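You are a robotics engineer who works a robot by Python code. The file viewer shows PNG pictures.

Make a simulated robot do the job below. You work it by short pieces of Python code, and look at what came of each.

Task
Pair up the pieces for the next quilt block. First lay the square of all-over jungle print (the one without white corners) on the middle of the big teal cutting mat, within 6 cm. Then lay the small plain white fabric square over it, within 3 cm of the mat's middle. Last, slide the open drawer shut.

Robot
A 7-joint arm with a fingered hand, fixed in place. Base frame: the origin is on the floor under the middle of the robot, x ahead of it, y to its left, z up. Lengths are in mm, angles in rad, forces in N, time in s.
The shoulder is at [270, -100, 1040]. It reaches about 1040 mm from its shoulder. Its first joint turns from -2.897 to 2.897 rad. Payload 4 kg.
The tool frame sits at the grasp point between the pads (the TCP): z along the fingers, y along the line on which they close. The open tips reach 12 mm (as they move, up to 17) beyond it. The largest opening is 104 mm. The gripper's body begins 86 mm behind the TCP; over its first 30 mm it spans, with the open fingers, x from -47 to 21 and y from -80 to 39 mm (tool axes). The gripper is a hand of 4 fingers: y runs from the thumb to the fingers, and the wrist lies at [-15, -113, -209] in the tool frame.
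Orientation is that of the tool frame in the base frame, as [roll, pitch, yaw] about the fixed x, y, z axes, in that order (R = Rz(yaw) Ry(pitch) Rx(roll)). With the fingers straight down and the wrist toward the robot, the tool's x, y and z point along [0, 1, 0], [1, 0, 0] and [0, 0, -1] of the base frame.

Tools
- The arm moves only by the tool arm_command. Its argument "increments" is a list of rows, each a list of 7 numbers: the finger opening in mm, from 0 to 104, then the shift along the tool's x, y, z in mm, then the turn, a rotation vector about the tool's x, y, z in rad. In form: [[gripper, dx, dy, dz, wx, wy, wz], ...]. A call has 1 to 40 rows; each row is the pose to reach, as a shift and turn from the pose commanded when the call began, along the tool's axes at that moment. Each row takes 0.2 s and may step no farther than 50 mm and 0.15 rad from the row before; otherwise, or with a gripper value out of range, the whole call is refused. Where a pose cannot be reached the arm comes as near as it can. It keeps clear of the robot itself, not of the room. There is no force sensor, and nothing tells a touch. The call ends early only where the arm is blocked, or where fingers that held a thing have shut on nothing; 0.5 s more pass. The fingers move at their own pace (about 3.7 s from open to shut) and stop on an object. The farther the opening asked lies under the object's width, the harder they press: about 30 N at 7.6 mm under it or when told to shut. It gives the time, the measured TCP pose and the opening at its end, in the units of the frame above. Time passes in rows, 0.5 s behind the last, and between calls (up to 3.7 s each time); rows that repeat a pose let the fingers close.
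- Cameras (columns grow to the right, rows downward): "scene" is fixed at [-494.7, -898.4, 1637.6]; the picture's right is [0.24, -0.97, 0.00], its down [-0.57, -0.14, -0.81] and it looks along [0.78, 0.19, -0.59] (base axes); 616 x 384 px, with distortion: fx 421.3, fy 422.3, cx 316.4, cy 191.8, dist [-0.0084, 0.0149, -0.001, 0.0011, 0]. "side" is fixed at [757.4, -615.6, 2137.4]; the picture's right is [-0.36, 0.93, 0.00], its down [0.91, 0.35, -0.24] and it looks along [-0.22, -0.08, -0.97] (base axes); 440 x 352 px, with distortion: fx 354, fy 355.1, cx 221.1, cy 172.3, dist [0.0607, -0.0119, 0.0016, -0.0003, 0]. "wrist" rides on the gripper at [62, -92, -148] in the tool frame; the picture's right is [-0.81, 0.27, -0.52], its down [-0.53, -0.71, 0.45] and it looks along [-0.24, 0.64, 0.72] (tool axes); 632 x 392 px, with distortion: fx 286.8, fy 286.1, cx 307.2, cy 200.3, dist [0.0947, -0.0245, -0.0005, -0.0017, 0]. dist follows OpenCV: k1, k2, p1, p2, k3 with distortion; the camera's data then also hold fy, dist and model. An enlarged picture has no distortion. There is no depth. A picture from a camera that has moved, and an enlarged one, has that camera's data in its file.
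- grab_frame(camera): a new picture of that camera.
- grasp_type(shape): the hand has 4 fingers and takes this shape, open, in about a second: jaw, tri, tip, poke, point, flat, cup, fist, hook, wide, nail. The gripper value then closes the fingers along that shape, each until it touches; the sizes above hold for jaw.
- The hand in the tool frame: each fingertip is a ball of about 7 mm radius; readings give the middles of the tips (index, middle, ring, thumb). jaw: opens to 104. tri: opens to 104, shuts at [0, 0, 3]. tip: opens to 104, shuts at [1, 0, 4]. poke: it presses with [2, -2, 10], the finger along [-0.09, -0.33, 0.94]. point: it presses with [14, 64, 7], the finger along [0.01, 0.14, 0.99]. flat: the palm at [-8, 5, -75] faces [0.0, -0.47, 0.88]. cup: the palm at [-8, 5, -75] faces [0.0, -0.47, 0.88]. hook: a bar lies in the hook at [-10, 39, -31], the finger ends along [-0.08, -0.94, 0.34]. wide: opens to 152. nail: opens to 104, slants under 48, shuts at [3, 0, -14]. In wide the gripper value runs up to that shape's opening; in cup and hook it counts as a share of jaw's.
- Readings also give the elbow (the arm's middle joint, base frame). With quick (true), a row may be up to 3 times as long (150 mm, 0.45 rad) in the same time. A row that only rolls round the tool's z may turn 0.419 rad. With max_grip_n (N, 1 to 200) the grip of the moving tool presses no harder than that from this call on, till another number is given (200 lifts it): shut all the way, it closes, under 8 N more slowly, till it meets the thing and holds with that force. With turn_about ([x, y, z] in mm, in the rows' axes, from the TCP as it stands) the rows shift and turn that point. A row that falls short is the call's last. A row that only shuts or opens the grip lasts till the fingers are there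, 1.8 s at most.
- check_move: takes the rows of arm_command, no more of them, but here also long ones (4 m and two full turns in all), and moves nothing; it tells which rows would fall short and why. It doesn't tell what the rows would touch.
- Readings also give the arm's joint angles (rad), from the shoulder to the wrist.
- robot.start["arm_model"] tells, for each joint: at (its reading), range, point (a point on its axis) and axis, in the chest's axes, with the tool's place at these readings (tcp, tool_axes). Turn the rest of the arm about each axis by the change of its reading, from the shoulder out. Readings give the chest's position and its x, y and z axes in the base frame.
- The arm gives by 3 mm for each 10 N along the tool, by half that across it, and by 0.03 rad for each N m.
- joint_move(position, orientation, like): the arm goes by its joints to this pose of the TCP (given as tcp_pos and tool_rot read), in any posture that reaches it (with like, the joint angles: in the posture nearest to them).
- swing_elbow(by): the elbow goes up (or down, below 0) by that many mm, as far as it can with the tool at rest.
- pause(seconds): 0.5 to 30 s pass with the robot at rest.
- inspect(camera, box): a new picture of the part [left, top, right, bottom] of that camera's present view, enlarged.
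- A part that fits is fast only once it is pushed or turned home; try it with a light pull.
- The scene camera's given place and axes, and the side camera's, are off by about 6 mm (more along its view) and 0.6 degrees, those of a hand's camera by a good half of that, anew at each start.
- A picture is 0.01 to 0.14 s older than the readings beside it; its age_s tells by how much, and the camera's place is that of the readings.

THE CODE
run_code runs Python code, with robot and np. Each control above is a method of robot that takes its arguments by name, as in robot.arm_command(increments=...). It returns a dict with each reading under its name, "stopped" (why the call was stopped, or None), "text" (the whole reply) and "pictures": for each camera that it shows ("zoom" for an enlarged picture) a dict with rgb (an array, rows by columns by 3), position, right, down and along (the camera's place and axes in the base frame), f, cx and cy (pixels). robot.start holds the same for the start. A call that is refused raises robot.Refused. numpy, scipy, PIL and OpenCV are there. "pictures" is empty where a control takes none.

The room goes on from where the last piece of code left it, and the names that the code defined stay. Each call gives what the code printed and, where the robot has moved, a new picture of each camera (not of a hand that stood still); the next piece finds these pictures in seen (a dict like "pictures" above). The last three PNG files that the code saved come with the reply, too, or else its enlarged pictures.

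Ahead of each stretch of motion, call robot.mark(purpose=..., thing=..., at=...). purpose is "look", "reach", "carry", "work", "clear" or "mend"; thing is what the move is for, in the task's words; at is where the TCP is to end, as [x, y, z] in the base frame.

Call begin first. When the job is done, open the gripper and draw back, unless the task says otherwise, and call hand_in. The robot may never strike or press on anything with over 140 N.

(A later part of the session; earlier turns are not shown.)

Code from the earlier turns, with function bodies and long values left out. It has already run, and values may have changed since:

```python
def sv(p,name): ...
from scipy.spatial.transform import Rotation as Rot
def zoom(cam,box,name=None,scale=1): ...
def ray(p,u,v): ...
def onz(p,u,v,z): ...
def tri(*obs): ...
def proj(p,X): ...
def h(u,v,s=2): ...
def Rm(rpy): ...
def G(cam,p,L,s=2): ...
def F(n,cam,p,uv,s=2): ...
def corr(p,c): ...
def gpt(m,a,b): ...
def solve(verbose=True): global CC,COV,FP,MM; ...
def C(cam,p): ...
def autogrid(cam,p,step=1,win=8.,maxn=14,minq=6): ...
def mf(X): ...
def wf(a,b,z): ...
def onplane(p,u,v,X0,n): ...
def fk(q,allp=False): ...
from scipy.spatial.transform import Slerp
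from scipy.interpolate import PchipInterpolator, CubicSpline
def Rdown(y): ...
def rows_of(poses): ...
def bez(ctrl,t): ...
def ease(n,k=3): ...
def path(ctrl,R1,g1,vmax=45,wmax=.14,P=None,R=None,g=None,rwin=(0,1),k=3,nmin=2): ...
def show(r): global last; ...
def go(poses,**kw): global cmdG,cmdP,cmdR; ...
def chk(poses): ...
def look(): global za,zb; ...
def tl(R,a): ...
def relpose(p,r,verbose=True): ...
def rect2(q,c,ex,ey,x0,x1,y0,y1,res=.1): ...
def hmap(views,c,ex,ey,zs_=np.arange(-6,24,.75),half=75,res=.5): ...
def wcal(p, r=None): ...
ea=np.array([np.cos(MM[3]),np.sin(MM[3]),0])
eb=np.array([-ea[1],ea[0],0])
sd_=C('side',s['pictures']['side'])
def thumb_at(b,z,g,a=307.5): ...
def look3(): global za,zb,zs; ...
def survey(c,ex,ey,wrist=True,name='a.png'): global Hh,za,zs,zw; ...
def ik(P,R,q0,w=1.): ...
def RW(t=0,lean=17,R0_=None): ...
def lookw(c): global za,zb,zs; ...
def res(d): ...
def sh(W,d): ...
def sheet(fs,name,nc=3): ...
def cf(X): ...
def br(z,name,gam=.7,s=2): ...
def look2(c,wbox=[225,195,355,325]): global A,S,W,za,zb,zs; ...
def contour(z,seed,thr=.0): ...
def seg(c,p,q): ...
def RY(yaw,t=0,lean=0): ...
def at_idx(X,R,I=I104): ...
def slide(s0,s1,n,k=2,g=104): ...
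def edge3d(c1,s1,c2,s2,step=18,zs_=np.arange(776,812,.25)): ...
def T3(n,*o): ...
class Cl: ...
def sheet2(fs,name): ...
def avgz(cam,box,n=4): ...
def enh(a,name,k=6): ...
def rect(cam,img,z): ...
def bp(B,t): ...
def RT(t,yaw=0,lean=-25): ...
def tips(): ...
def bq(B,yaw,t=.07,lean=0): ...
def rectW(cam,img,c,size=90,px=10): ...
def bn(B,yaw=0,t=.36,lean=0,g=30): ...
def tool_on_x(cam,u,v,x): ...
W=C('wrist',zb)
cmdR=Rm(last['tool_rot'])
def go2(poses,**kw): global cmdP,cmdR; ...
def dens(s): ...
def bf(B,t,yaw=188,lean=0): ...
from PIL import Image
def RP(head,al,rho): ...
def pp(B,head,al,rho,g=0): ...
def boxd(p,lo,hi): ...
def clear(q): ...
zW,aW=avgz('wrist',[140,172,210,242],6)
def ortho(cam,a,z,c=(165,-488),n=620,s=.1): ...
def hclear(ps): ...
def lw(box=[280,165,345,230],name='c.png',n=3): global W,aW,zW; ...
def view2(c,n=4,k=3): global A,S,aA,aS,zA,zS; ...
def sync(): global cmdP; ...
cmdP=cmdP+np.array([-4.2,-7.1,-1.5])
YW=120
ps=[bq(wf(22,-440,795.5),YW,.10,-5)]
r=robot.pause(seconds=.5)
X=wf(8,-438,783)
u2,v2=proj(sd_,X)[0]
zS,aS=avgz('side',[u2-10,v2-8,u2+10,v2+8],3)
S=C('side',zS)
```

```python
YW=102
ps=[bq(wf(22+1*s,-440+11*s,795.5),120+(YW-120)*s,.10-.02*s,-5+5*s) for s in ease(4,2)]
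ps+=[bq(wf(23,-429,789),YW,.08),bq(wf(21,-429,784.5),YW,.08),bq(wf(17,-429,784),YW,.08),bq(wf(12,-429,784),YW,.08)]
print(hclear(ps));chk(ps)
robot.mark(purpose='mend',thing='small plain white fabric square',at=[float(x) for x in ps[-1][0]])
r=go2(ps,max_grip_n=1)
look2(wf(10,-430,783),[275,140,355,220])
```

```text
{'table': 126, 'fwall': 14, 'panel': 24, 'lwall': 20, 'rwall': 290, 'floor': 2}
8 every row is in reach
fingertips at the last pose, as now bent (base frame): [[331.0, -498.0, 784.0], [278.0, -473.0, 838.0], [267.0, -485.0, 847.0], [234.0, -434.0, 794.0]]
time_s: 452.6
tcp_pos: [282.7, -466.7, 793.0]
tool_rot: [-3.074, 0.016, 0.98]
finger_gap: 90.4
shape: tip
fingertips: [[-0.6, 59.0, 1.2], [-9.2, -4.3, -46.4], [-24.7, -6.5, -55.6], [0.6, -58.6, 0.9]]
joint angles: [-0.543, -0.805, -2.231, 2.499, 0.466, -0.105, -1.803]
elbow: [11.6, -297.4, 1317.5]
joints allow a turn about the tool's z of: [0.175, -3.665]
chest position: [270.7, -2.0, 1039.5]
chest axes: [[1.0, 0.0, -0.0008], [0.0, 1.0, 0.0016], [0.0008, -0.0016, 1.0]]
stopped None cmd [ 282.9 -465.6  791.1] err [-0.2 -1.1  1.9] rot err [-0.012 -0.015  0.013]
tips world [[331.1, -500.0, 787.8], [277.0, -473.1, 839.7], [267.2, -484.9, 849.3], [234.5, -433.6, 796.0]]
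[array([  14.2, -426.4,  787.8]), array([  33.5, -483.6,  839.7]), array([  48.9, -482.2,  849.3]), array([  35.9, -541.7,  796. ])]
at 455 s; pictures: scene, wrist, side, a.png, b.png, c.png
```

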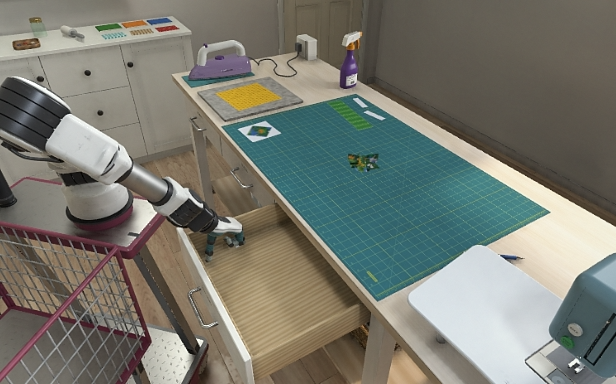

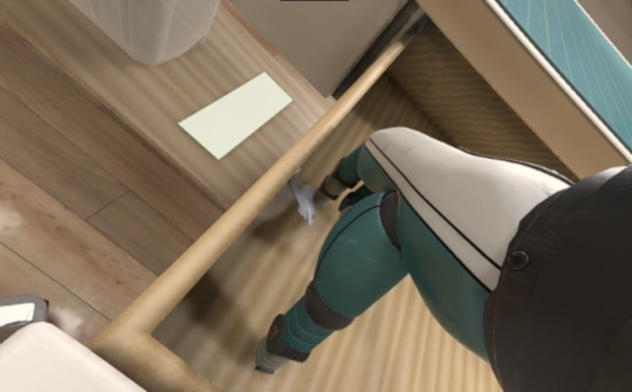

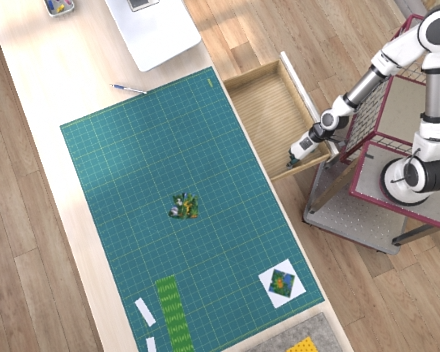

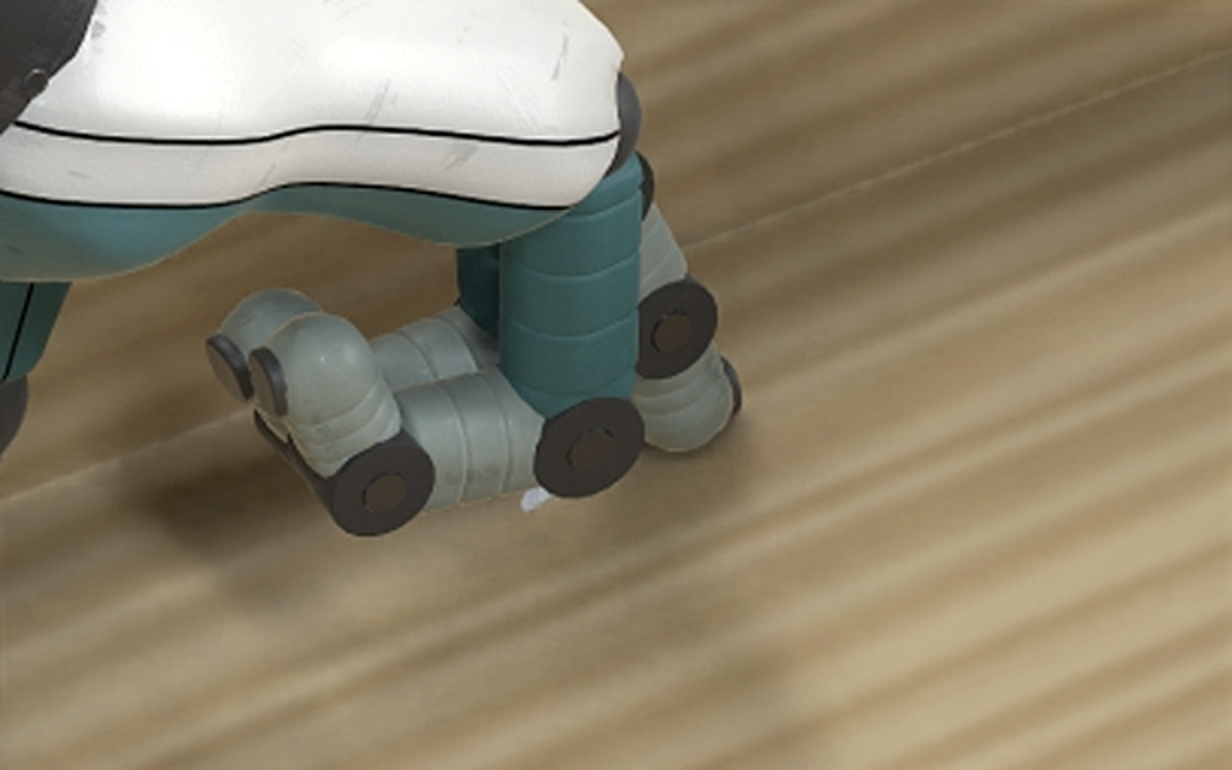

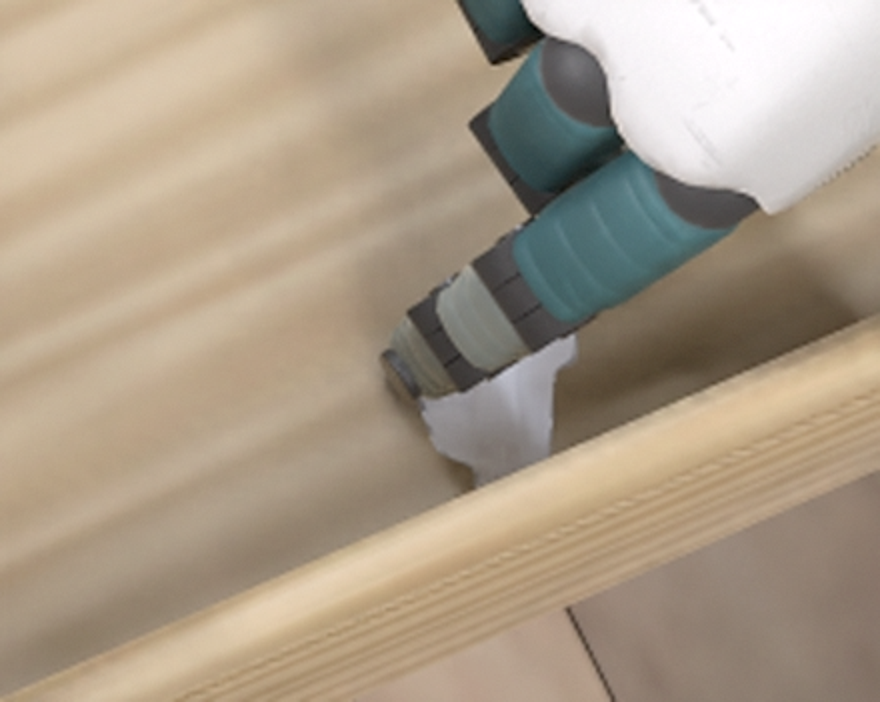

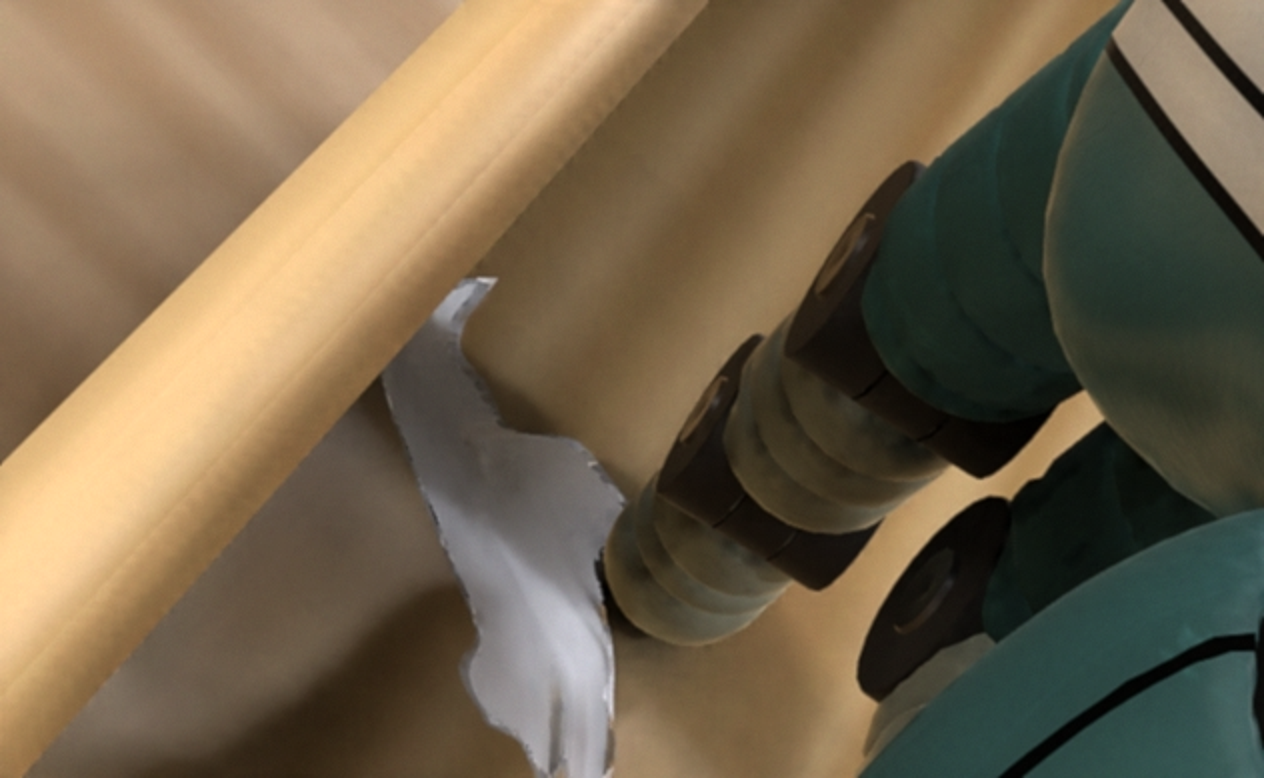

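```python
ps=[bq(wf(11.5,-429,784.3),YW,.08,-8),bq(wf(10.5,-428.5,785),YW,.08,-21),bq(wf(10,-428,786.5),YW,.08,-32)]
print(hclear(ps));chk(ps)
robot.mark(purpose='work',thing='small plain white fabric square',at=[float(x) for x in ps[-1][0]])
r=go2(ps,max_grip_n=1,quick=True)
look2(wf(10,-430,783),[270,150,350,230])
```

```text
{'table': 121, 'fwall': 14, 'panel': 24, 'lwall': 27, 'rwall': 275, 'floor': 3}
3 every row is in reach
fingertips at the last pose, as now bent (base frame): [[330.0, -495.0, 786.0], [266.0, -493.0, 828.0], [253.0, -506.0, 828.0], [236.0, -433.0, 796.0]]
time_s: 458.5
tcp_pos: [283.6, -468.9, 794.0]
tool_rot: [-3.067, -0.542, 0.933]
finger_gap: 88.4
shape: tip
fingertips: [[1.2, 48.7, 4.3], [-9.2, -4.3, -46.4], [-24.7, -6.5, -55.6], [0.6, -58.6, 0.9]]
joint angles: [-0.689, -0.859, -2.475, 2.197, 0.422, 0.559, -1.497]
elbow: [23.3, -336.5, 1296.3]
joints allow a turn about the tool's z of: [0.698, -2.967]
chest position: [270.6, -2.1, 1039.5]
chest axes: [[1.0, 0.0002, -0.0008], [-0.0002, 1.0, 0.0018], [0.0008, -0.0018, 1.0]]
stopped None cmd [ 284.2 -466.   793. ] err [-0.6 -2.9  1. ] rot err [-0.024 -0.014  0.009]
tips world [[325.4, -493.5, 787.8], [263.9, -494.0, 829.2], [251.9, -507.7, 829.2], [235.8, -435.1, 797.3]]
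[array([  13.6, -435. ,  787.8]), array([  57.6, -478. ,  829.2]), array([  75.7, -476.8,  829.2]), array([  36. , -539.6,  797.3])]
at 461 s; pictures: scene, wrist, side, a.png, b.png, c.png
```

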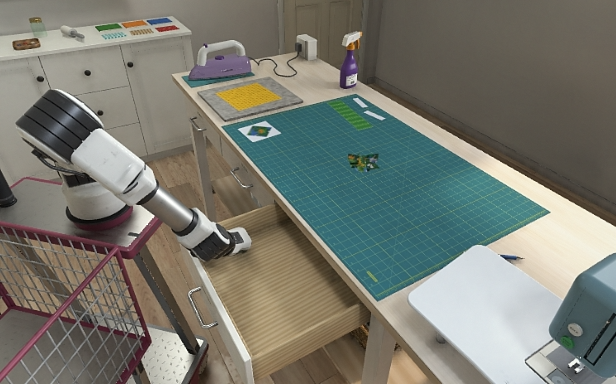

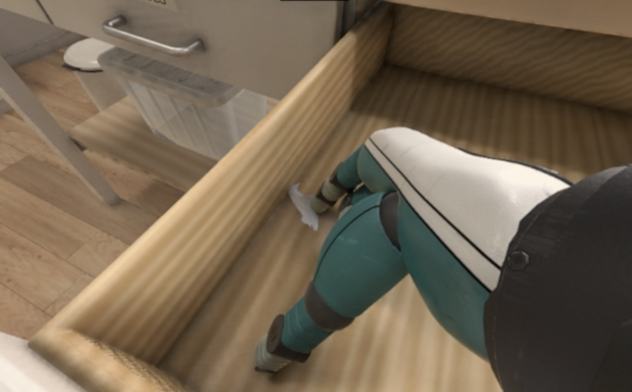

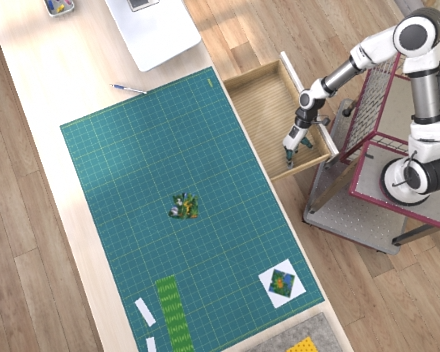

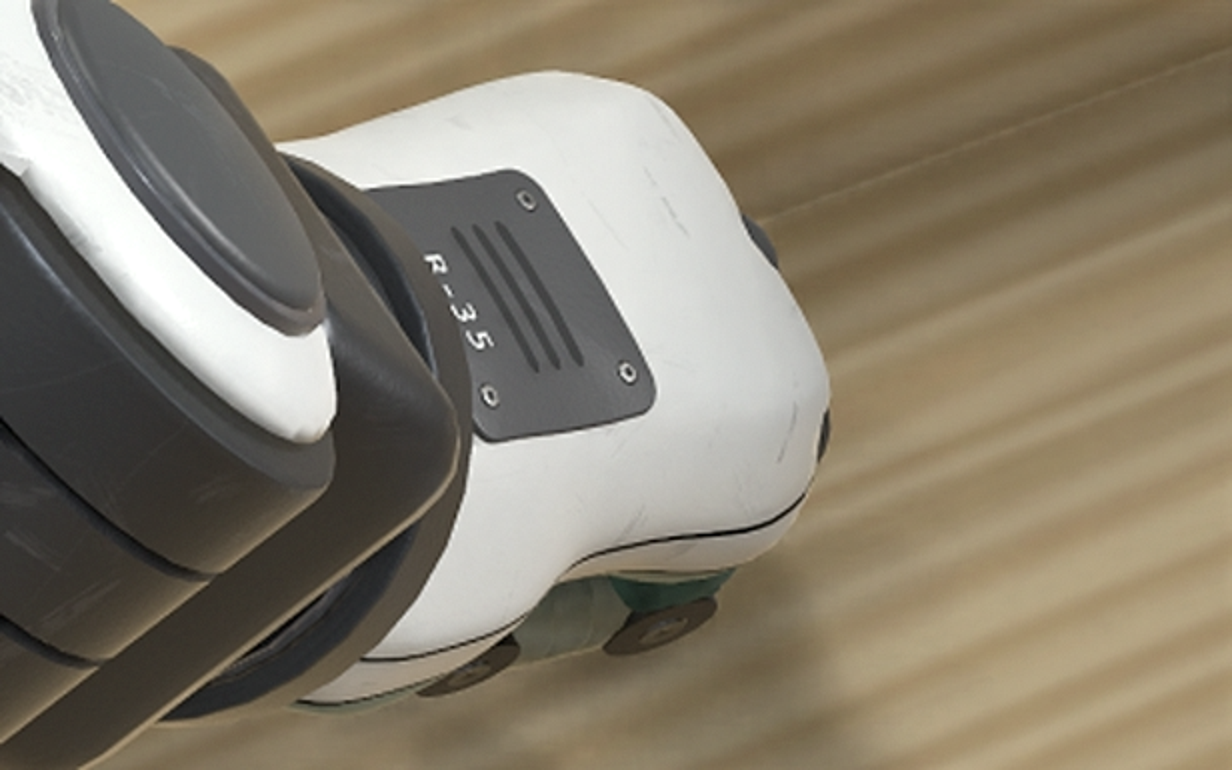

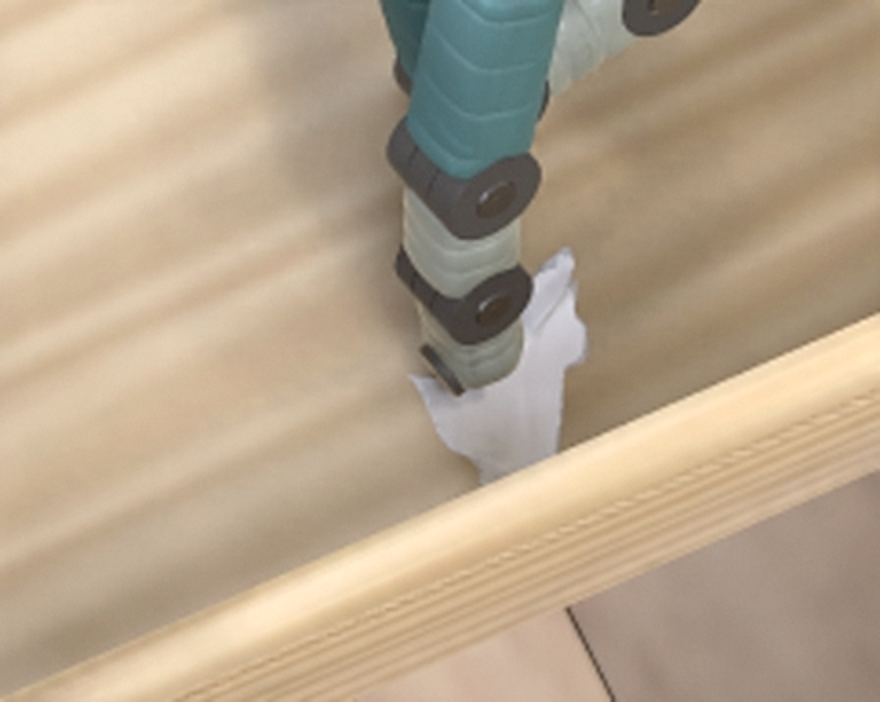

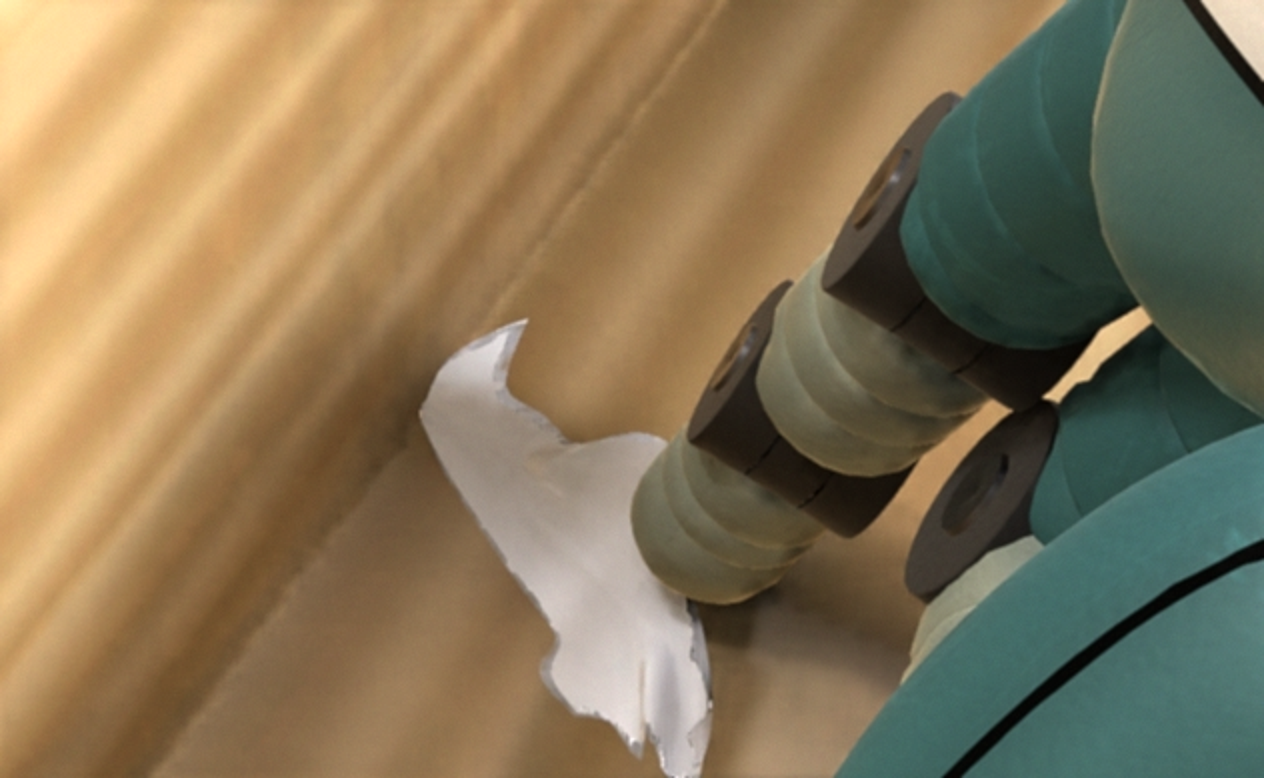

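```python
z1=zoom('scene',[215,290,375,384]);br(z1,'a.png',.8);A1=C('scene',z1)
z2=zoom('scene',[130,140,310,255]);br(z2,'b.png',.7);A2=C('scene',z2)
z3=zoom('side',[255,130,385,235]);br(z3,'c.png',.8);S3=C('side',z3)
```

```text
at 465 s; pictures: a.png, b.png, c.png
```

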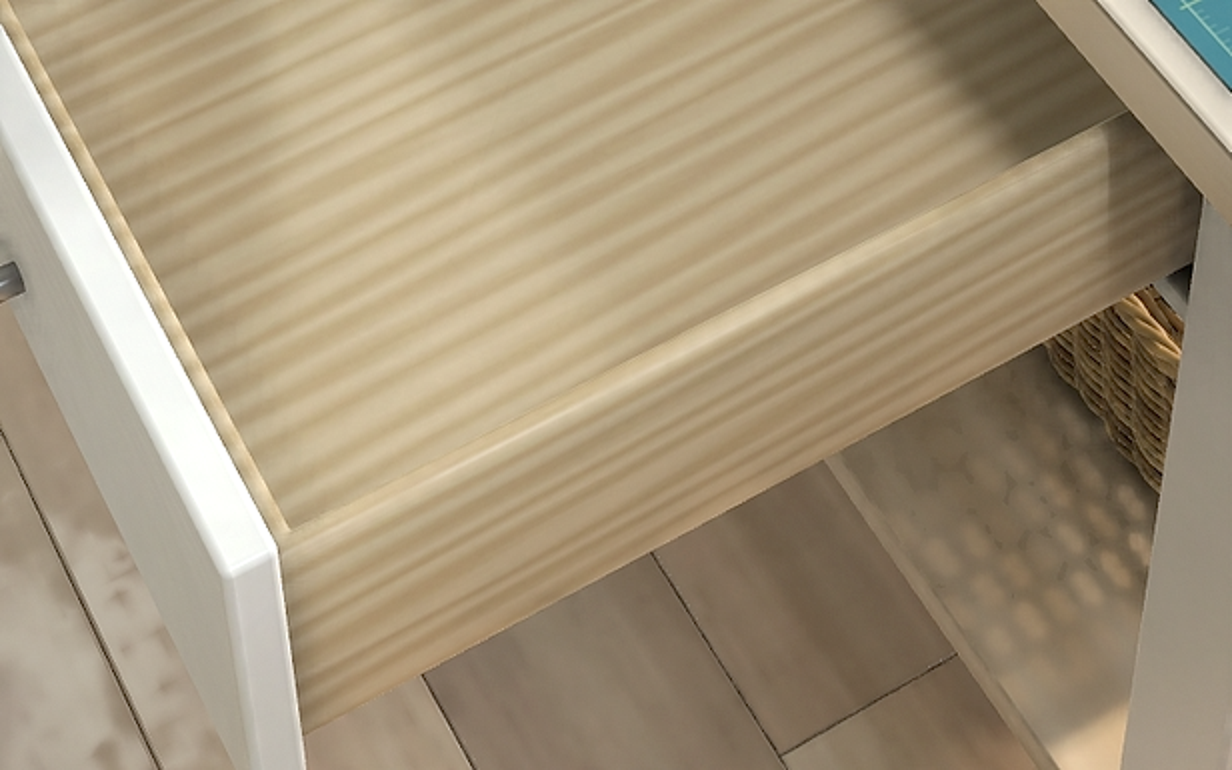

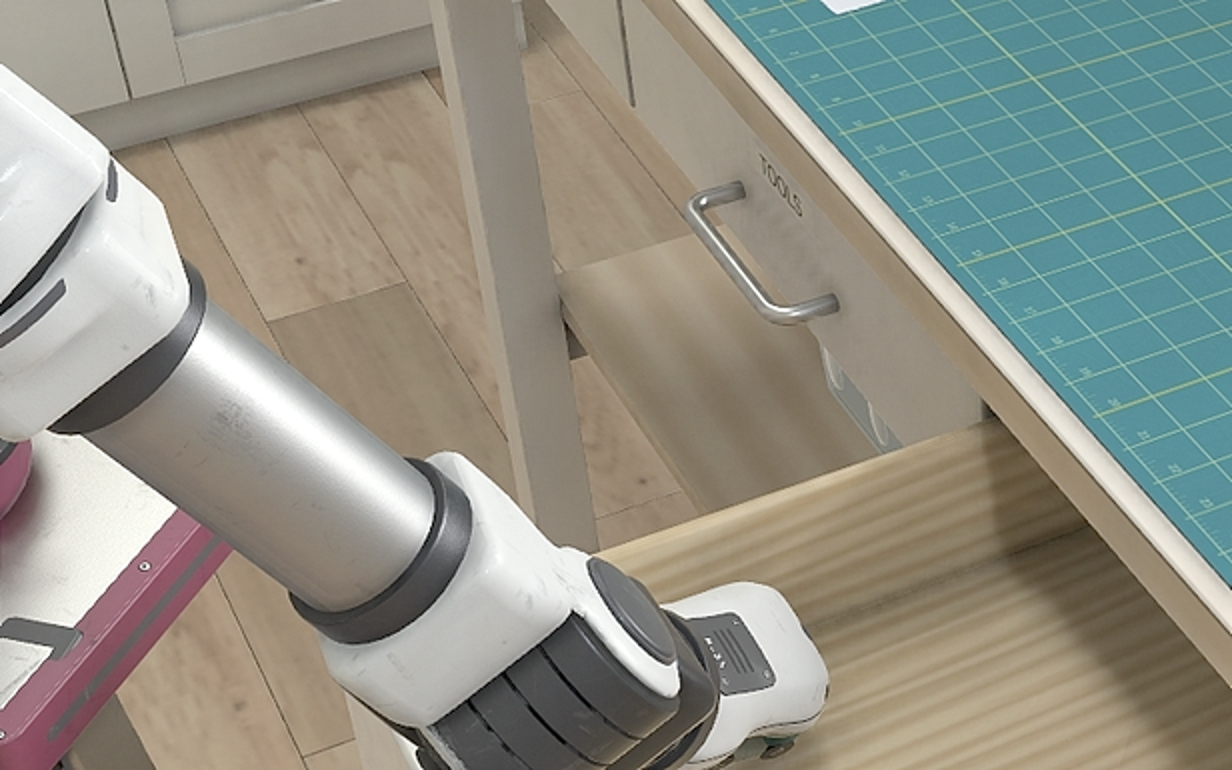

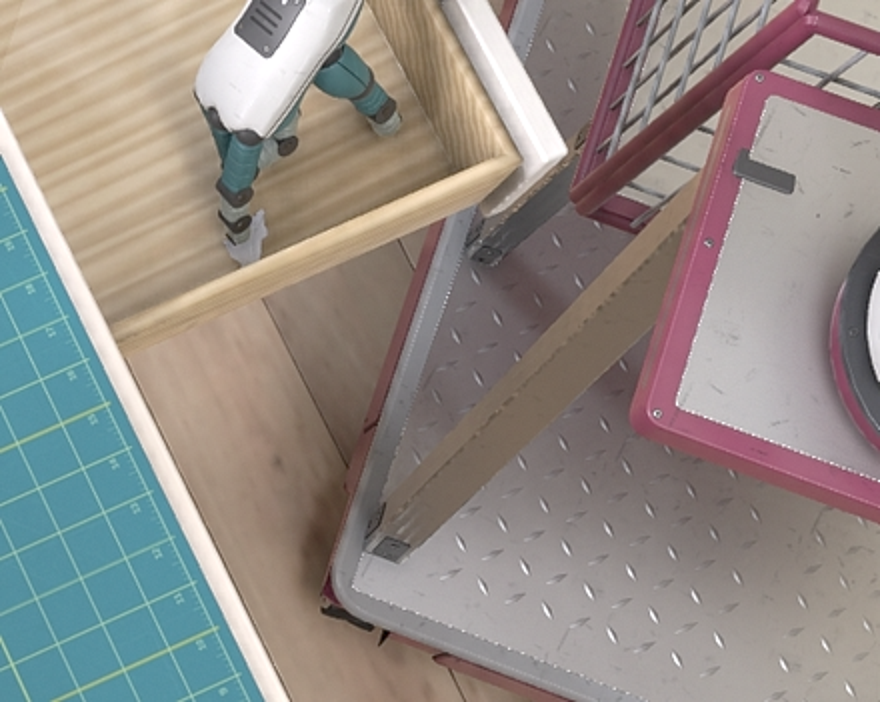

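```python
def ona(cam,u,v,a,i=0):
    o,d=ray(cam,*h(u,v));m0=mf(o)[i];m1=mf(o+1000*d)[i];return mf(o+d*1000*(a-m0)/(m1-m0))
print('right wall inner top',ona(A1,700,327,401.5),'outer top',ona(A1,720,343,413),'bottom',ona(A1,655,552,413),ona(A1,1046,343,413),ona(A1,424,673,413))
print('panel bottom',ona(A1,100,505,-588,1),ona(A1,200,715,-588,1))
print('left wall',ona(S3,300,238,-18.5),ona(S3,300,283,-30))
for b in (-298,-290): print('nb',ona(A2,633,106,b,1),ona(A2,738,190,b,1),ona(A2,832,302,b,1))
print('cart plate',mf(onz(S3,*h(632,425),890)),mf(onz(S3,*h(745,72),890)),mf(onz(A2,*h(228,530),890)),'basket',mf(onz(S3,*h(805,5),890)))
```

```text
right wall inner top [ 401.5 -444.   850.3] outer top [ 413.  -444.3  857. ] bottom [ 413.  -465.9  772.2] [ 413.  -326.4  772.2] [ 413.  -540.7  773.5]
panel bottom [ 266.3 -588.   697. ] [ 346.2 -588.   693.2]
left wall [ -18.5 -438.7  875.2] [ -30.  -452.9  790.6]
nb [-497.5 -298.1  769.6] [-333.5 -298.1  804.2] [-212.2 -298.   805.5]
nb [-523.4 -290.1  753.4] [-356.3 -290.1  788.7] [-232.7 -290.   790. ]
cart plate [-183.9 -549.   890. ] [ -35.4 -701.1  890. ] [ -76.1 -619.2  890. ] basket [ -14.6 -750.9  890. ]
at 465 s; pictures: none, as the robot has not moved
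```

```python
print([mf(onz(S3,*h(390,545),z_)) for z_ in (100,170,250)],[mf(onz(S3,*h(690,215),z_)) for z_ in (700,780,850)])
M0=wf(0,0,0.);MA=np.c_[wf(1000,0,0.)-M0,wf(0,1000,0.)-M0,wf(0,0,1000.)-M0]/1000;MI=np.linalg.inv(MA)
def mfs(X): return (np.atleast_2d(X)-M0)@MI.T
HS=np.array([[0,58,2,9],[4,50,-20,9],[7,42,-42,10],[10,30,-70,13],[-13,32,-72,15],[-35,29,-72,15],[-12,34,-35,9],[-31,32,-37,9],[-10,7,-30,9],[-27,6,-34,9],[-9,-4,-46,9],[-25,-6,-53,9],
 [0,-59,2,10],[4,-55,-22,11],[8,-47,-52,13],[8,-38,-80,16],[-33,-5,-95,19],[5,-5,-95,19],[-33,-35,-110,19],[5,-35,-110,19],[62,-92,-148,22],[35,-85,-155,12]],float)
OBS={'table':([-900,-313,884],[900,400,916]),'nb':([-700,-299,750],[-35,0,884]),'nbh':([-360,-340,780],[-200,-298,815]),'panel':([-37,-592,690],[422,-572,878]),'lwall':([-30,-577,772],[-18.5,-200,858]),'floor':([-30,-577,772],[414,-200,781.5]),'fwall':([-30,-577,772],[413,-562,858]),'rwall':([402,-577,772],[414,-200,858])}
def bd(Pm,lo,hi): return np.linalg.norm(np.maximum(np.maximum(np.array(lo)-Pm,Pm-np.array(hi)),0),axis=1)
L0,L1=onz(S3,*h(390,545),170),onz(S3,*h(690,215),780)
def allclear(q,HS=HS):
    P,R,pts=fk(q,True);w=pts[5];e=pts[3];d=(e-w)/np.linalg.norm(e-w);fl=(pts[6]-w)/np.linalg.norm(pts[6]-w)
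    Sx=[(w,52),(w+d*50,52)]+[(w+d*s,33) for s in range(90,260,25)]+[(w+d*s,55) for s in (280,330,380)]+[(w+fl*s,31) for s in (50,70,88)]
    Cc=np.vstack([[c for c,_ in Sx],P+HS[:,:3]@R.T]);rr=np.r_[[x for _,x in Sx],HS[:,3]];Cm=mfs(Cc)
    o={k_:(bd(Cm,*b)-rr).min() for k_,b in OBS.items()}
    o['plate']=(bd(Cc,[-500,-265,845],[400,300,900])-rr).min();o['basket']=(bd(Cc,[-500,-265,300],[135,300,900])-rr).min()
    tt=np.clip((Cc-L0)@(L1-L0)/((L1-L0)@(L1-L0)),0,1.15);o['leg']=(np.linalg.norm(Cc-L0-np.outer(tt,L1-L0),axis=1)-rr-30).min()
    return o
qc=np.array(last['joint angles']);CAM=np.array([62,-92,-148.]);CAX=np.array([[-.81,.27,-.52],[-.53,-.71,.45],[-.24,.64,.72]])
rng=np.random.default_rng(0);res_=[]
for it in range(6000):
    yaw=rng.uniform(-60,130);t=rng.uniform(-.9,.5);L=rng.uniform(-60,80);R=RY(yaw,t,L)
    cam=wf(rng.uniform(-230,-70),rng.uniform(-560,-350),rng.uniform(735,755));P=cam-R@CAM
    d=CAX@R.T@(wf(0,-432,765)-cam)
    if d[2]<=0: continue
    u,v=307+287*d[0]/d[2],200+287*d[1]/d[2]
    if not((50<u<580 and 30<v<100) or (50<u<240 and 30<v<350)): continue
    Cm=mfs(P+np.vstack([HS[:,:3],[-15,-113,-209]])@R.T);rr=np.r_[HS[:,3],52]
    if min((bd(Cm,*b)-rr).min() for b in OBS.values())<25: continue
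    q,e=ik(P,R,qc)
    if e>1: continue
    c_=min(allclear(q).values())
    res_.append((c_,np.abs(q-qc).max(),yaw,t,L,mf(cam),mf(P),q.round(2),round(u),round(v)))
res_.sort(key=lambda x:-min(x[0],45)+10*x[1]);print(len(res_))
for x in res_[:12]: print(np.round(x[:5],2),*x[5:])
```

```text
[array([-176.9, -629.3,  100. ]), array([-177.9, -609.1,  170. ]), array([-179.1, -586.1,  250. ])] [array([ -77.6, -723.6,  700. ]), array([ -84.9, -685.7,  780. ]), array([ -91.2, -652.5,  850. ])]
12
[39.52  2.3   0.81 -0.34  2.57] [-200.9 -389.5  737.2] [ -64.9 -456.2  631.1] [-1.74 -1.42 -2.57  2.36  1.2  -1.74  0.26] 421 32
[33.44  2.16  7.89 -0.21  5.25] [-193.8 -385.1  748.4] [ -65.3 -443.3  628.7] [-1.68 -1.35 -2.57  2.39  1.09 -1.6   0.08] 477 51
[28.02  1.84 22.15  0.15 23.49] [-172.3 -404.8  754.3] [ -59.2 -483.9  631.2] [-1.55 -1.23 -2.57  2.4   1.16 -1.28 -0.53] 576 81
[28.65  2.02  4.96 -0.15 14.92] [-213.4 -377.2  745.6] [ -95.6 -465.4  633.5] [-1.79 -1.3  -2.57  2.35  1.36 -1.46 -0.  ] 467 34
[30.77  2.33 -4.47 -0.42 -0.13] [-193.5 -377.1  743. ] [ -54.8 -449.8  644.7] [-1.76 -1.4  -2.57  2.33  1.28 -1.77  0.32] 394 57
[30.87  2.36  3.82 -0.3  -5.09] [-157.5 -398.6  745.5] [ -21.4 -438.2  626.7] [-1.52 -1.45 -2.57  2.39  0.86 -1.8   0.16] 459 31
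[28.02  2.31  0.08 -0.37  9.19] [-154.4 -387.3  738.5] [ -19.  -471.9  645.1] [-1.62 -1.38 -2.57  2.35  1.22 -1.75  0.1 ] 420 50
[ 29.06   2.42 -35.98  -0.59 -19.48] [-173.5 -378.7  754.8] [ -44.8 -483.4  673.1] [-1.81 -1.44 -2.57  2.25  1.61 -1.87  0.77] 246 70
[ 26.46   2.38 -20.    -0.7    0.53] [-225.5 -379.6  752.1] [ -92.  -495.7  698.2] [-1.97 -1.39 -2.57  2.26  1.81 -1.83  0.53] 245 84
[ 26.44   2.44 -44.36  -0.56 -26.53] [-207.7 -379.6  752.1] [ -83.6 -486.1  665.5] [-1.93 -1.47 -2.57  2.2   1.74 -1.8   0.94] 200 59
[24.16  2.39 13.41 -0.33 -0.33] [-177.7 -400.5  745.6] [ -32.2 -428.6  634.9] [-1.56 -1.44 -2.57  2.41  0.82 -1.83  0.03] 472 79
[20.03  2.35 15.84 -0.27 -5.98] [-163.5 -385.6  751.9] [ -26.3 -394.8  628.2] [-1.42 -1.47 -2.5   2.38  0.62 -1.79 -0.11] 546 95
at 465 s; pictures: none, as the robot has not moved
```

```python
print('panel',mf(onz(A1,*h(222,575),878)),mf(onz(A1,*h(277,548),878)),mf(onz(S3,*h(567,155),878)),mf(onz(S3,*h(537,178),878)),ona(S3,487,218,-35.5),ona(S3,510,207,-35.5))
OBS['panel']=([-37,-598,755],[422,-576,878])
res2=[]
for it in range(14000):
    yaw=rng.uniform(20,210);t=rng.uniform(-1.2,.6);L=rng.uniform(-90,90);R=RY(yaw,t,L)
    cam=wf(rng.uniform(250,620),rng.uniform(-760,-400),rng.uniform(715,755));P=cam-R@CAM
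    T=wf(370,-480,765);d=CAX@R.T@(T-cam)
    if d[2]<=0: continue
    u,v=307+287*d[0]/d[2],200+287*d[1]/d[2]
    if not((50<u<580 and 30<v<100) or (50<u<240 and 30<v<350)): continue
    Cm=mfs(P+np.vstack([HS[:,:3],[-15,-113,-209]])@R.T);rr=np.r_[HS[:,3],52]
    if min((bd(Cm,*b)-rr).min() for b in OBS.values())<20: continue
    q,e=ik(P,R,qc)
    if e>1: continue
    c_=min(allclear(q).values())
    res2.append((c_,np.abs(q-qc).max(),yaw,t,L,mf(cam),mf(P),q.round(2),round(u),round(v)))
res2.sort(key=lambda x:-min(x[0],45)+10*x[1]);print(len(res2))
for x in res2[:14]: print(np.round(x[:5],2),*x[5:])
```

```text
panel [ 420.4 -595.6  878. ] [ 420.6 -580.5  878. ] [ -36.2 -593.9  878. ] [ -41.1 -572.5  878. ] [ -35.5 -582.7  760.5] [ -35.4 -597.3  763.6]
1
[  1.26   0.98  35.88  -0.44 -29.53] [ 267.9 -730.5  752.3] [ 378.8 -626.8  646.7] [-0.15 -1.47 -2.48  1.65  1.39  0.54 -2.48] 197 31
at 465 s; pictures: none, as the robot has not moved
```

```python
HS2=np.array([[1,17,5,7.5],[3,23,-12,8],[6,30,-34,8.5],[10,30,-70,12],[-13,32,-72,14],[-35,29,-72,14],[-12,33,-35,8.5],[-31,31,-37,8.5],[-10,7,-32,8],[-27,6,-36,8],[-9,-4,-47,7.5],[-25,-6,-56,7.5],
 [0,-18,4,8.5],[4,-24,-20,10],[8,-32,-50,12.5],[8,-36,-80,15],[-33,-5,-95,18],[5,-5,-95,18],[-33,-35,-110,18],[5,-35,-110,18],[62,-92,-148,20],[35,-85,-155,12]],float)
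res3=[];Rs=Rot.random(400000,random_state=1).as_matrix()
Rs=Rs[(np.abs(Rs[:,2,1])<.75)&((Rs@np.array([-15,-113,-209.]))[:,2]>-10)&(Rs[:,:,2]@ea>0)]
n=0
for R in Rs[:60000]:
    B=np.array([-10,rng.uniform(-540,-350),761-14*abs(R[2,1])]);P=wf(*B)
    Cm=mfs(P+np.vstack([HS2[:,:3],[-15,-113,-209]])@R.T);rr=np.r_[HS2[:,3],52]
    c0=min((bd(Cm,*b)-rr).min() for b in OBS.values())
    if c0<1.5: continue
    w=P+R@np.array([-15,-113,-209.])
    if bd(w[None],[-500,-265,845],[400,300,900])[0]<55: continue
    n+=1
    if n>500: break
    for q0 in (np.array([-1.7,-1.4,-2.5,2.3,1.2,-1.7,.2]),np.array([-1.7,-1.4,-2.5,2.3,-1.5,1.7,0.])):
        q,e=ik(P,R,q0)
        if e<1:
            o=allclear(q);res3.append((min(o.values()),np.degrees(np.arctan2(R[:,2]@eb,R[:,2]@ea)),R[2].round(2),B.round(),mf(w),q.round(2),{k_:round(v_) for k_,v_ in o.items() if v_<30}))
print(n,len(res3));res3.sort(key=lambda x:-x[0])
for x in res3[:15]: print(*x)
```

```text
234 0
at 465 s; pictures: none, as the robot has not moved
```

```python
def flipq(q): q=np.array(q,float);q[0]+=np.pi;q[1]*=-1;q[2]+=np.pi;return q
print(flipq(qc).round(2),fk(flipq(qc))[0].round(),fk(qc)[0].round())
Rall=Rot.random(300000,random_state=2).as_matrix();Rall=Rall[(np.abs(Rall[:,2,1])<.6)]
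WV=np.array([-15,-113,-209.]);HP2=np.vstack([HS2[:,:3],WV]);rr2=np.r_[HS2[:,3],52]
def search(a0,N=150,zt=761):
    out=[];n=0
    for R in Rall:
        B=np.array([a0,rng.uniform(-545,-350),zt-14*abs(R[2,1])]);P=wf(*B);w=P+R@WV
        if w[2]<620: continue
        Cm=mfs(P+HP2@R.T)
        if min((bd(Cm,*b)-rr2).min() for b in OBS.values())<2: continue
        if bd(w[None],[-500,-265,845],[400,300,900])[0]<55: continue
        n+=1
        if n>N: break
        for q0 in (np.array([2.2,1.3,0.,1.8,1.2,-1.5,.2]),np.array([2.2,1.3,0.,1.8,-1.2,1.5,0.]),np.array([2.2,1.3,0.,1.8,-1.2,-1.5,.2]),np.array([2.2,1.3,0.,1.8,1.2,1.5,0.])):
            q,e=ik(P,R,q0)
            if e<1:
                o=allclear(q,HS2[2:12]);out.append((round(min(o.values()),1),round(np.degrees(np.arctan2(R[:,2]@eb,R[:,2]@ea))),R[2].round(2),B.round(),mf(w),q.round(2),{k_:round(v_) for k_,v_ in o.items() if v_<30},R));break
    out.sort(key=lambda x:-x[0]);print(n,len(out))
    for x in out[:8]: print(*x[:-1])
    return out
OBS['tleg']=([430,-312,0],[510,-235,884])
oL=search(-8);oR=search(392)
```

```text
[ 2.45  0.86  0.67  2.2   0.42  0.56 -1.5 ] [ 283. -468.  797.] [ 283. -468.  797.]
151 146
9.1 7 [-0.95  0.11  0.3 ] [  -8. -386.  759.] [-193.4 -521.6  697.9] [ 0.57  1.56 -0.23  2.27  1.2  -2.01 -0.91] {'table': 16, 'lwall': 9, 'floor': 9}
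9.0 17 [-0.94  0.07  0.32] [  -8. -365.  760.] [-164.6 -533.5  697.9] [ 0.48  1.63 -0.35  2.27  1.11 -2.01 -0.83] {'table': 9, 'lwall': 9, 'floor': 9}
8.9 4 [-0.95  0.12  0.29] [  -8. -408.  759.] [-198.7 -537.2  698.2] [ 0.57  1.57 -0.2   2.29  1.26 -2.01 -0.86] {'table': 13, 'lwall': 9, 'floor': 9}
8.9 2 [-0.92  0.07  0.38] [  -8. -372.  760.] [-199.6 -492.1  685.4] [ 0.6   1.54 -0.2   2.19  1.23 -2.01 -1.1 ] {'table': 9, 'lwall': 11, 'floor': 11}
8.6 11 [-0.95  0.06  0.29] [  -8. -417.  760.] [-185.7 -565.8  706.6] [ 0.52  1.62 -0.26  2.35  1.22 -2.01 -0.79] {'table': 11, 'lwall': 9, 'floor': 9}
8.6 36 [-0.9   0.06  0.44] [  -8. -364.  760.] [ -95.5 -568.6  674.9] [ 0.28  1.95 -0.59  2.22  1.25 -2.01 -0.51] {'nbh': 30, 'lwall': 9, 'floor': 9, 'leg': 21}
8.3 1 [-0.94  0.21  0.25] [  -8. -433.  758.] [-206.6 -548.4  695.3] [ 0.58  1.59 -0.17  2.3   1.36 -2.01 -0.73] {'table': 10, 'lwall': 8, 'floor': 8}
7.5 18 [-0.96  0.15  0.24] [  -8. -364.  759.] [-165.1 -534.7  705.7] [ 0.49  1.61 -0.35  2.3   1.08 -2.01 -0.72] {'table': 11, 'lwall': 7, 'floor': 7}
151 0
at 465 s; pictures: none, as the robot has not moved
```

```python
res_=[]
for it in range(25000):
    yaw=rng.uniform(-40,130);t=rng.uniform(-.9,.6);L=rng.uniform(-30,90);R=RY(yaw,t,L)
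    ca=rng.uniform(-300,-110);cam=wf(ca,rng.uniform(-540,-360),772+(-30-ca)*rng.uniform(.05,.14));P=cam-R@CAM
    d=CAX@R.T@(wf(0,-432,765)-cam)
    if d[2]<=0: continue
    u,v=307+287*d[0]/d[2],200+287*d[1]/d[2]
    if not((50<u<580 and 30<v<110) or (50<u<240 and 30<v<350)): continue
    Cm=mfs(P+np.vstack([HS[:,:3],WV])@R.T);rr=np.r_[HS[:,3],52]
    if min((bd(Cm,*b)-rr).min() for b in OBS.values())<30: continue
    if bd((P+R@WV)[None],[-500,-265,845],[400,300,900])[0]<85: continue
    q,e=ik(P,R,qc)
    if e>1: continue
    o=allclear(q);c_=min(o.values())
    res_.append((c_,np.abs(q-qc).max(),yaw,t,L,mf(cam),mf(P),q.round(2),round(u),round(v),min(o,key=o.get)))
res_.sort(key=lambda x:-min(x[0],60)+10*x[1]-30*x[7][2]);print(len(res_))
for x in res_[:14]: print(np.round(x[:5],2),*x[5:])
```

```text
209
[25.41  2.21 45.31 -0.78 78.21] [-261.9 -441.2  785.3] [-119.2 -521.   871.9] [-0.35  1.35 -0.69  2.37  2.54 -1.12 -1.13] 72 127 plate
[13.84  2.26 62.47 -0.59 84.88] [-237.8 -488.   799.2] [ -79.3 -514.9  890.8] [-0.43  1.41 -0.73  2.55  2.23 -0.85 -1.03] 76 130 plate
[57.92  1.59 27.5   0.45 39.14] [-261.3 -422.6  798.9] [-151.8 -525.1  690.6] [-1.82 -1.04 -2.57  2.44  1.67 -1.03 -0.95] 544 101 plate
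[ 60.75   2.28 -15.18  -0.46  -9.32] [-278.8 -431.3  786.4] [-142.3 -506.9  687.1] [-2.12 -1.35 -2.57  2.44  1.65 -1.64  0.79] 243 54 plate
[ 56.1    2.23 -20.36  -0.48  -6.24] [-269.4 -421.8  785.7] [-142.1 -517.6  691.6] [-2.12 -1.32 -2.57  2.41  1.77 -1.58  0.73] 216 41 plate
[ 54.68   2.42 -29.38  -0.51 -19.  ] [-284.9 -416.7  787.4] [-151.7 -503.7  693.2] [-2.18 -1.35 -2.57  2.35  1.82 -1.64  0.93] 197 74 nbh
[ 56.14   2.61 -29.07  -0.44 -28.55] [-275.6 -433.   795.2] [-135.6 -492.1  689.7] [-2.12 -1.41 -2.57  2.4   1.65 -1.74  1.11] 210 89 table
[45.96  1.62 19.56  0.5  49.13] [-267.4 -432.   803.5] [-162.5 -556.5  715.8] [-1.85 -1.02 -2.57  2.43  1.9  -1.06 -1.08] 545 51 plate
[46.47  1.77 19.02  0.1  34.45] [-282.5 -416.   790.7] [-160.  -516.4  695.2] [-1.98 -1.08 -2.57  2.45  1.68 -1.21 -0.46] 443 61 plate
[44.77  1.8  16.94  0.39 59.37] [-283.2 -428.3  796.2] [-163.5 -558.   740.9] [-1.94 -1.04 -2.56  2.38  2.04 -1.24 -1.12] 488 53 plate
[ 49.22   2.28 -22.29  -0.5  -10.49] [-241.8 -421.4  789.1] [-110.2 -512.2  696. ] [-2.02 -1.34 -2.57  2.43  1.68 -1.68  0.78] 211 65 plate
[43.52  1.73 26.55  0.4  49.41] [-271.5 -442.6  794.4] [-144.5 -549.8  713.3] [-1.89 -1.05 -2.57  2.45  1.78 -1.17 -1.  ] 504 84 plate
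[44.16  1.82 30.94  0.33 53.13] [-288.3 -450.7  789.4] [-144.8 -546.1  722.2] [-1.97 -1.07 -2.57  2.45  1.78 -1.26 -0.99] 469 106 plate
[43.75  1.83 23.39  0.04 28.66] [-255.8 -418.6  801.2] [-125.7 -499.   697.1] [-1.89 -1.07 -2.57  2.51  1.47 -1.27 -0.39] 426 94 plate
at 465 s; pictures: none, as the robot has not moved
```

```python
def spline(way,vmax=40,wmax=.13,k=3):
    Ps=np.array([w[0] for w in way]);Rr=Rot.from_matrix([w[1] for w in way]);G=np.array([w[2] for w in way],float)
    dl=np.maximum(np.linalg.norm(np.diff(Ps,axis=0),axis=1)/vmax,(Rr[:-1].inv()*Rr[1:]).magnitude()/wmax);s=np.r_[0,np.cumsum(dl)]
    f=PchipInterpolator(s,Ps);sl_=Slerp(s,Rr)
    for n in range(int(s[-1])+1,200):
        e=np.clip(ease(n,k),0,1)*s[-1];out=[(f(x),sl_(x).as_matrix(),float(np.interp(x,s,G))) for x in e]
        al=[way[0]]+out
        if max(np.linalg.norm(a[0]-b[0]) for a,b in zip(al,al[1:]))<=vmax*1.1 and np.diff(np.r_[0,e]).max()<=1.05: return out
def audit(ps,q=None,HSx=HS,step=2):
    q=np.array(last['joint angles']) if q is None else q
    for i,(P,R,g) in enumerate(ps):
        q,e=ik(P,R,q)
        if i%step==0 or i==len(ps)-1: print(i,mf(P),q.round(2),round(e,1),{k_:round(v_) for k_,v_ in allclear(q,HSx).items() if v_<45})
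    return q
RLK=RY(25,.35,36);PLK=wf(-250,-418,803)-RLK@CAM;print(mf(PLK),mf(PLK+RLK@WV))
d=CAX@RLK.T@(wf(0,-432,765)-wf(-250,-418,803));print(307+287*d[0]/d[2],200+287*d[1]/d[2])
way=[(cmdP,cmdR,104),(cmdP+[0,0,14],cmdR,100),(wf(40,-440,885),RY(75,.1,-12),70),(wf(-20,-425,903),RY(45,.1,8),50),(wf(-105,-440,870),RY(28,.2,22),32),(wf(-135,-485,780),RY(25,.3,32),20),(PLK,RLK,20)]
ps=spline(way);print(len(ps));audit(ps);r=chk(ps)
```

```text
[-139.6 -517.8  693.2] [-227.3 -436.6  899.1]
506.75083411481364 88.25539680911189
20
0 [  23.4 -483.6  804.8] [-0.71 -0.84 -2.49  2.19  0.41  0.59 -1.47] 0.0 {'panel': 25, 'lwall': 20, 'floor': 8, 'fwall': 11}
2 [  28.4 -475.   840.6] [-0.65 -0.7  -2.41  2.28  0.51  0.47 -1.44] 0.0 {'panel': 32, 'lwall': 33, 'floor': 42, 'fwall': 18}
4 [  40.3 -448.9  875.2] [-0.62 -0.56 -2.29  2.35  0.66  0.26 -1.37] 0.0 {'lwall': 44}
6 [  33.6 -436.   890.8] [-0.65 -0.44 -2.2   2.45  0.8   0.   -1.26] 0.0 {'lwall': 39}
8 [   9.1 -429.2  900. ] [-0.88 -0.29 -2.26  2.52  1.07 -0.22 -1.19] 0.0 {'lwall': 37}
10 [ -25.2 -424.6  902.6] [-1.12 -0.28 -2.24  2.54  1.47 -0.55 -1.24] 0.0 {'lwall': 41}
12 [ -90.1 -431.8  880.9] [-1.41 -0.43 -2.22  2.49  1.81 -0.92 -1.19] 0.0 {'lwall': 7}
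14 [-123.2 -463.2  830.7] [-1.59 -0.62 -2.29  2.49  1.85 -1.06 -1.05] 0.0 {'lwall': 34}
16 [-138.3 -494.4  756.5] [-1.72 -0.86 -2.42  2.48  1.74 -1.1  -0.91] 0.0 {}
18 [-140.1 -514.2  704. ] [-1.77 -1.02 -2.51  2.47  1.62 -1.11 -0.82] 0.0 {}
19 [-139.6 -517.8  693.2] [-1.77 -1.05 -2.53  2.46  1.6  -1.11 -0.8 ] 0.0 {}
20 every row is in reach
fingertips at the last pose, as now bent (base frame): [[359.0, -370.0, 670.0], [392.0, -346.0, 733.0], [384.0, -346.0, 750.0], [396.0, -277.0, 709.0]]
at 467 s; pictures: scene, wrist, side
```

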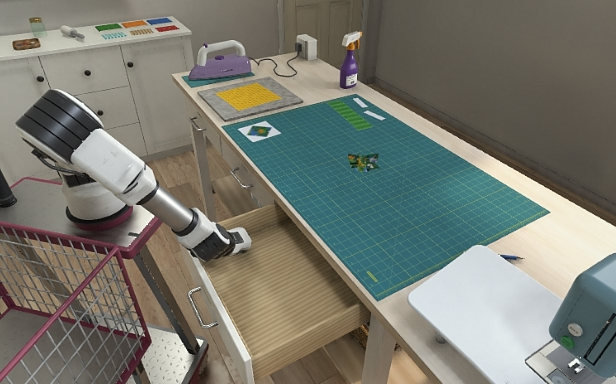

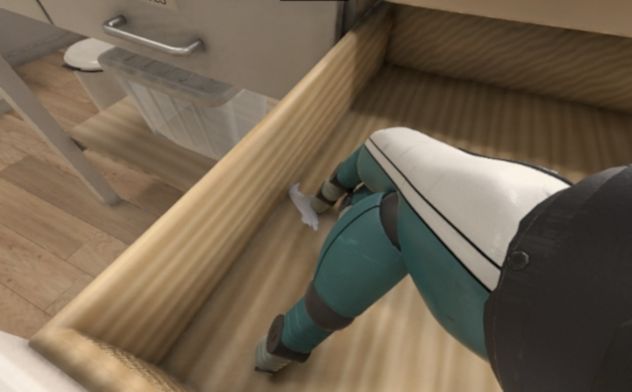

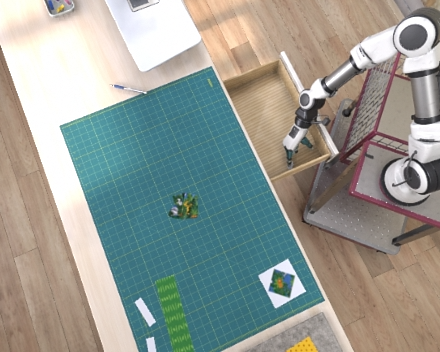

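```python
way=[(cmdP,cmdR,104),(cmdP+[0,0,14],cmdR,100),(wf(40,-440,885),RY(75,.1,-12),70),(wf(-20,-422,906),RY(45,.1,8),45),(wf(-112,-432,895),RY(28,.2,22),28),(wf(-138,-485,790),RY(25,.3,32),20)]
ps=spline(way);audit(ps,step=3)
robot.mark(purpose='look',thing='small plain white fabric square',at=[float(x) for x in PLK])
r=go2(ps,max_grip_n=8)
z2=zoom('scene',[110,140,310,265]);br(z2,'a.png',.7)
z3=zoom('side',[255,130,385,235]);br(z3,'b.png',.8)
```

```text
0 [  23.4 -483.6  805.5] [-0.71 -0.83 -2.49  2.19  0.41  0.6  -1.47] 0.0 {'panel': 25, 'lwall': 20, 'floor': 9, 'fwall': 11}
3 [  36.4 -459.4  863. ] [-0.63 -0.61 -2.34  2.32  0.6   0.36 -1.4 ] 0.0 {'lwall': 41, 'fwall': 35}
6 [  29.9 -434.2  894.2] [-0.68 -0.41 -2.2   2.46  0.83 -0.04 -1.23] 0.0 {'lwall': 38}
9 [ -17.6 -422.4  906. ] [-1.09 -0.26 -2.26  2.54  1.4  -0.47 -1.23] 0.0 {}
12 [-114.6 -434.6  893.4] [-1.48 -0.43 -2.19  2.44  1.97 -1.02 -1.23] 0.0 {'lwall': 32}
15 [-138.4 -478.1  805. ] [-1.67 -0.72 -2.34  2.48  1.86 -1.1  -1.01] 0.0 {'plate': 39}
16 [-138. -485.  790.] [-1.69 -0.76 -2.37  2.48  1.83 -1.1  -0.98] 0.0 {'plate': 43}
time_s: 471.9
tcp_pos: [396.9, -351.6, 786.0]
tool_rot: [-2.807, 0.539, -0.187]
finger_gap: 22.6
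shape: tip
fingertips: [[1.0, 16.4, 4.4], [-9.2, -4.3, -46.4], [-24.7, -6.5, -55.6], [-0.7, -18.3, 3.6]]
joint angles: [-1.588, -0.846, -2.248, 2.487, 1.785, -1.225, -0.932]
elbow: [307.9, -434.6, 1303.0]
joints allow a turn about the tool's z of: [4.712, -0.524]
chest position: [271.1, -1.7, 1039.1]
chest axes: [[1.0, 0.0002, -0.0014], [-0.0002, 1.0, 0.002], [0.0014, -0.002, 1.0]]
stopped None cmd [ 397.7 -351.2  790. ] err [-0.8 -0.4 -4. ] rot err [-0.006 -0.003  0.017]
tips world [[390.3, -364.6, 777.3], [409.9, -365.4, 829.5], [401.4, -364.8, 845.6], [401.1, -333.6, 788.6]]
[array([-123.2, -480.7,  777.3]), array([-136.6, -466.3,  829.5]), array([-131. , -472.8,  845.6]), array([-152.8, -495.1,  788.6])]
at 472 s; pictures: scene, wrist, side, a.png, b.png
```

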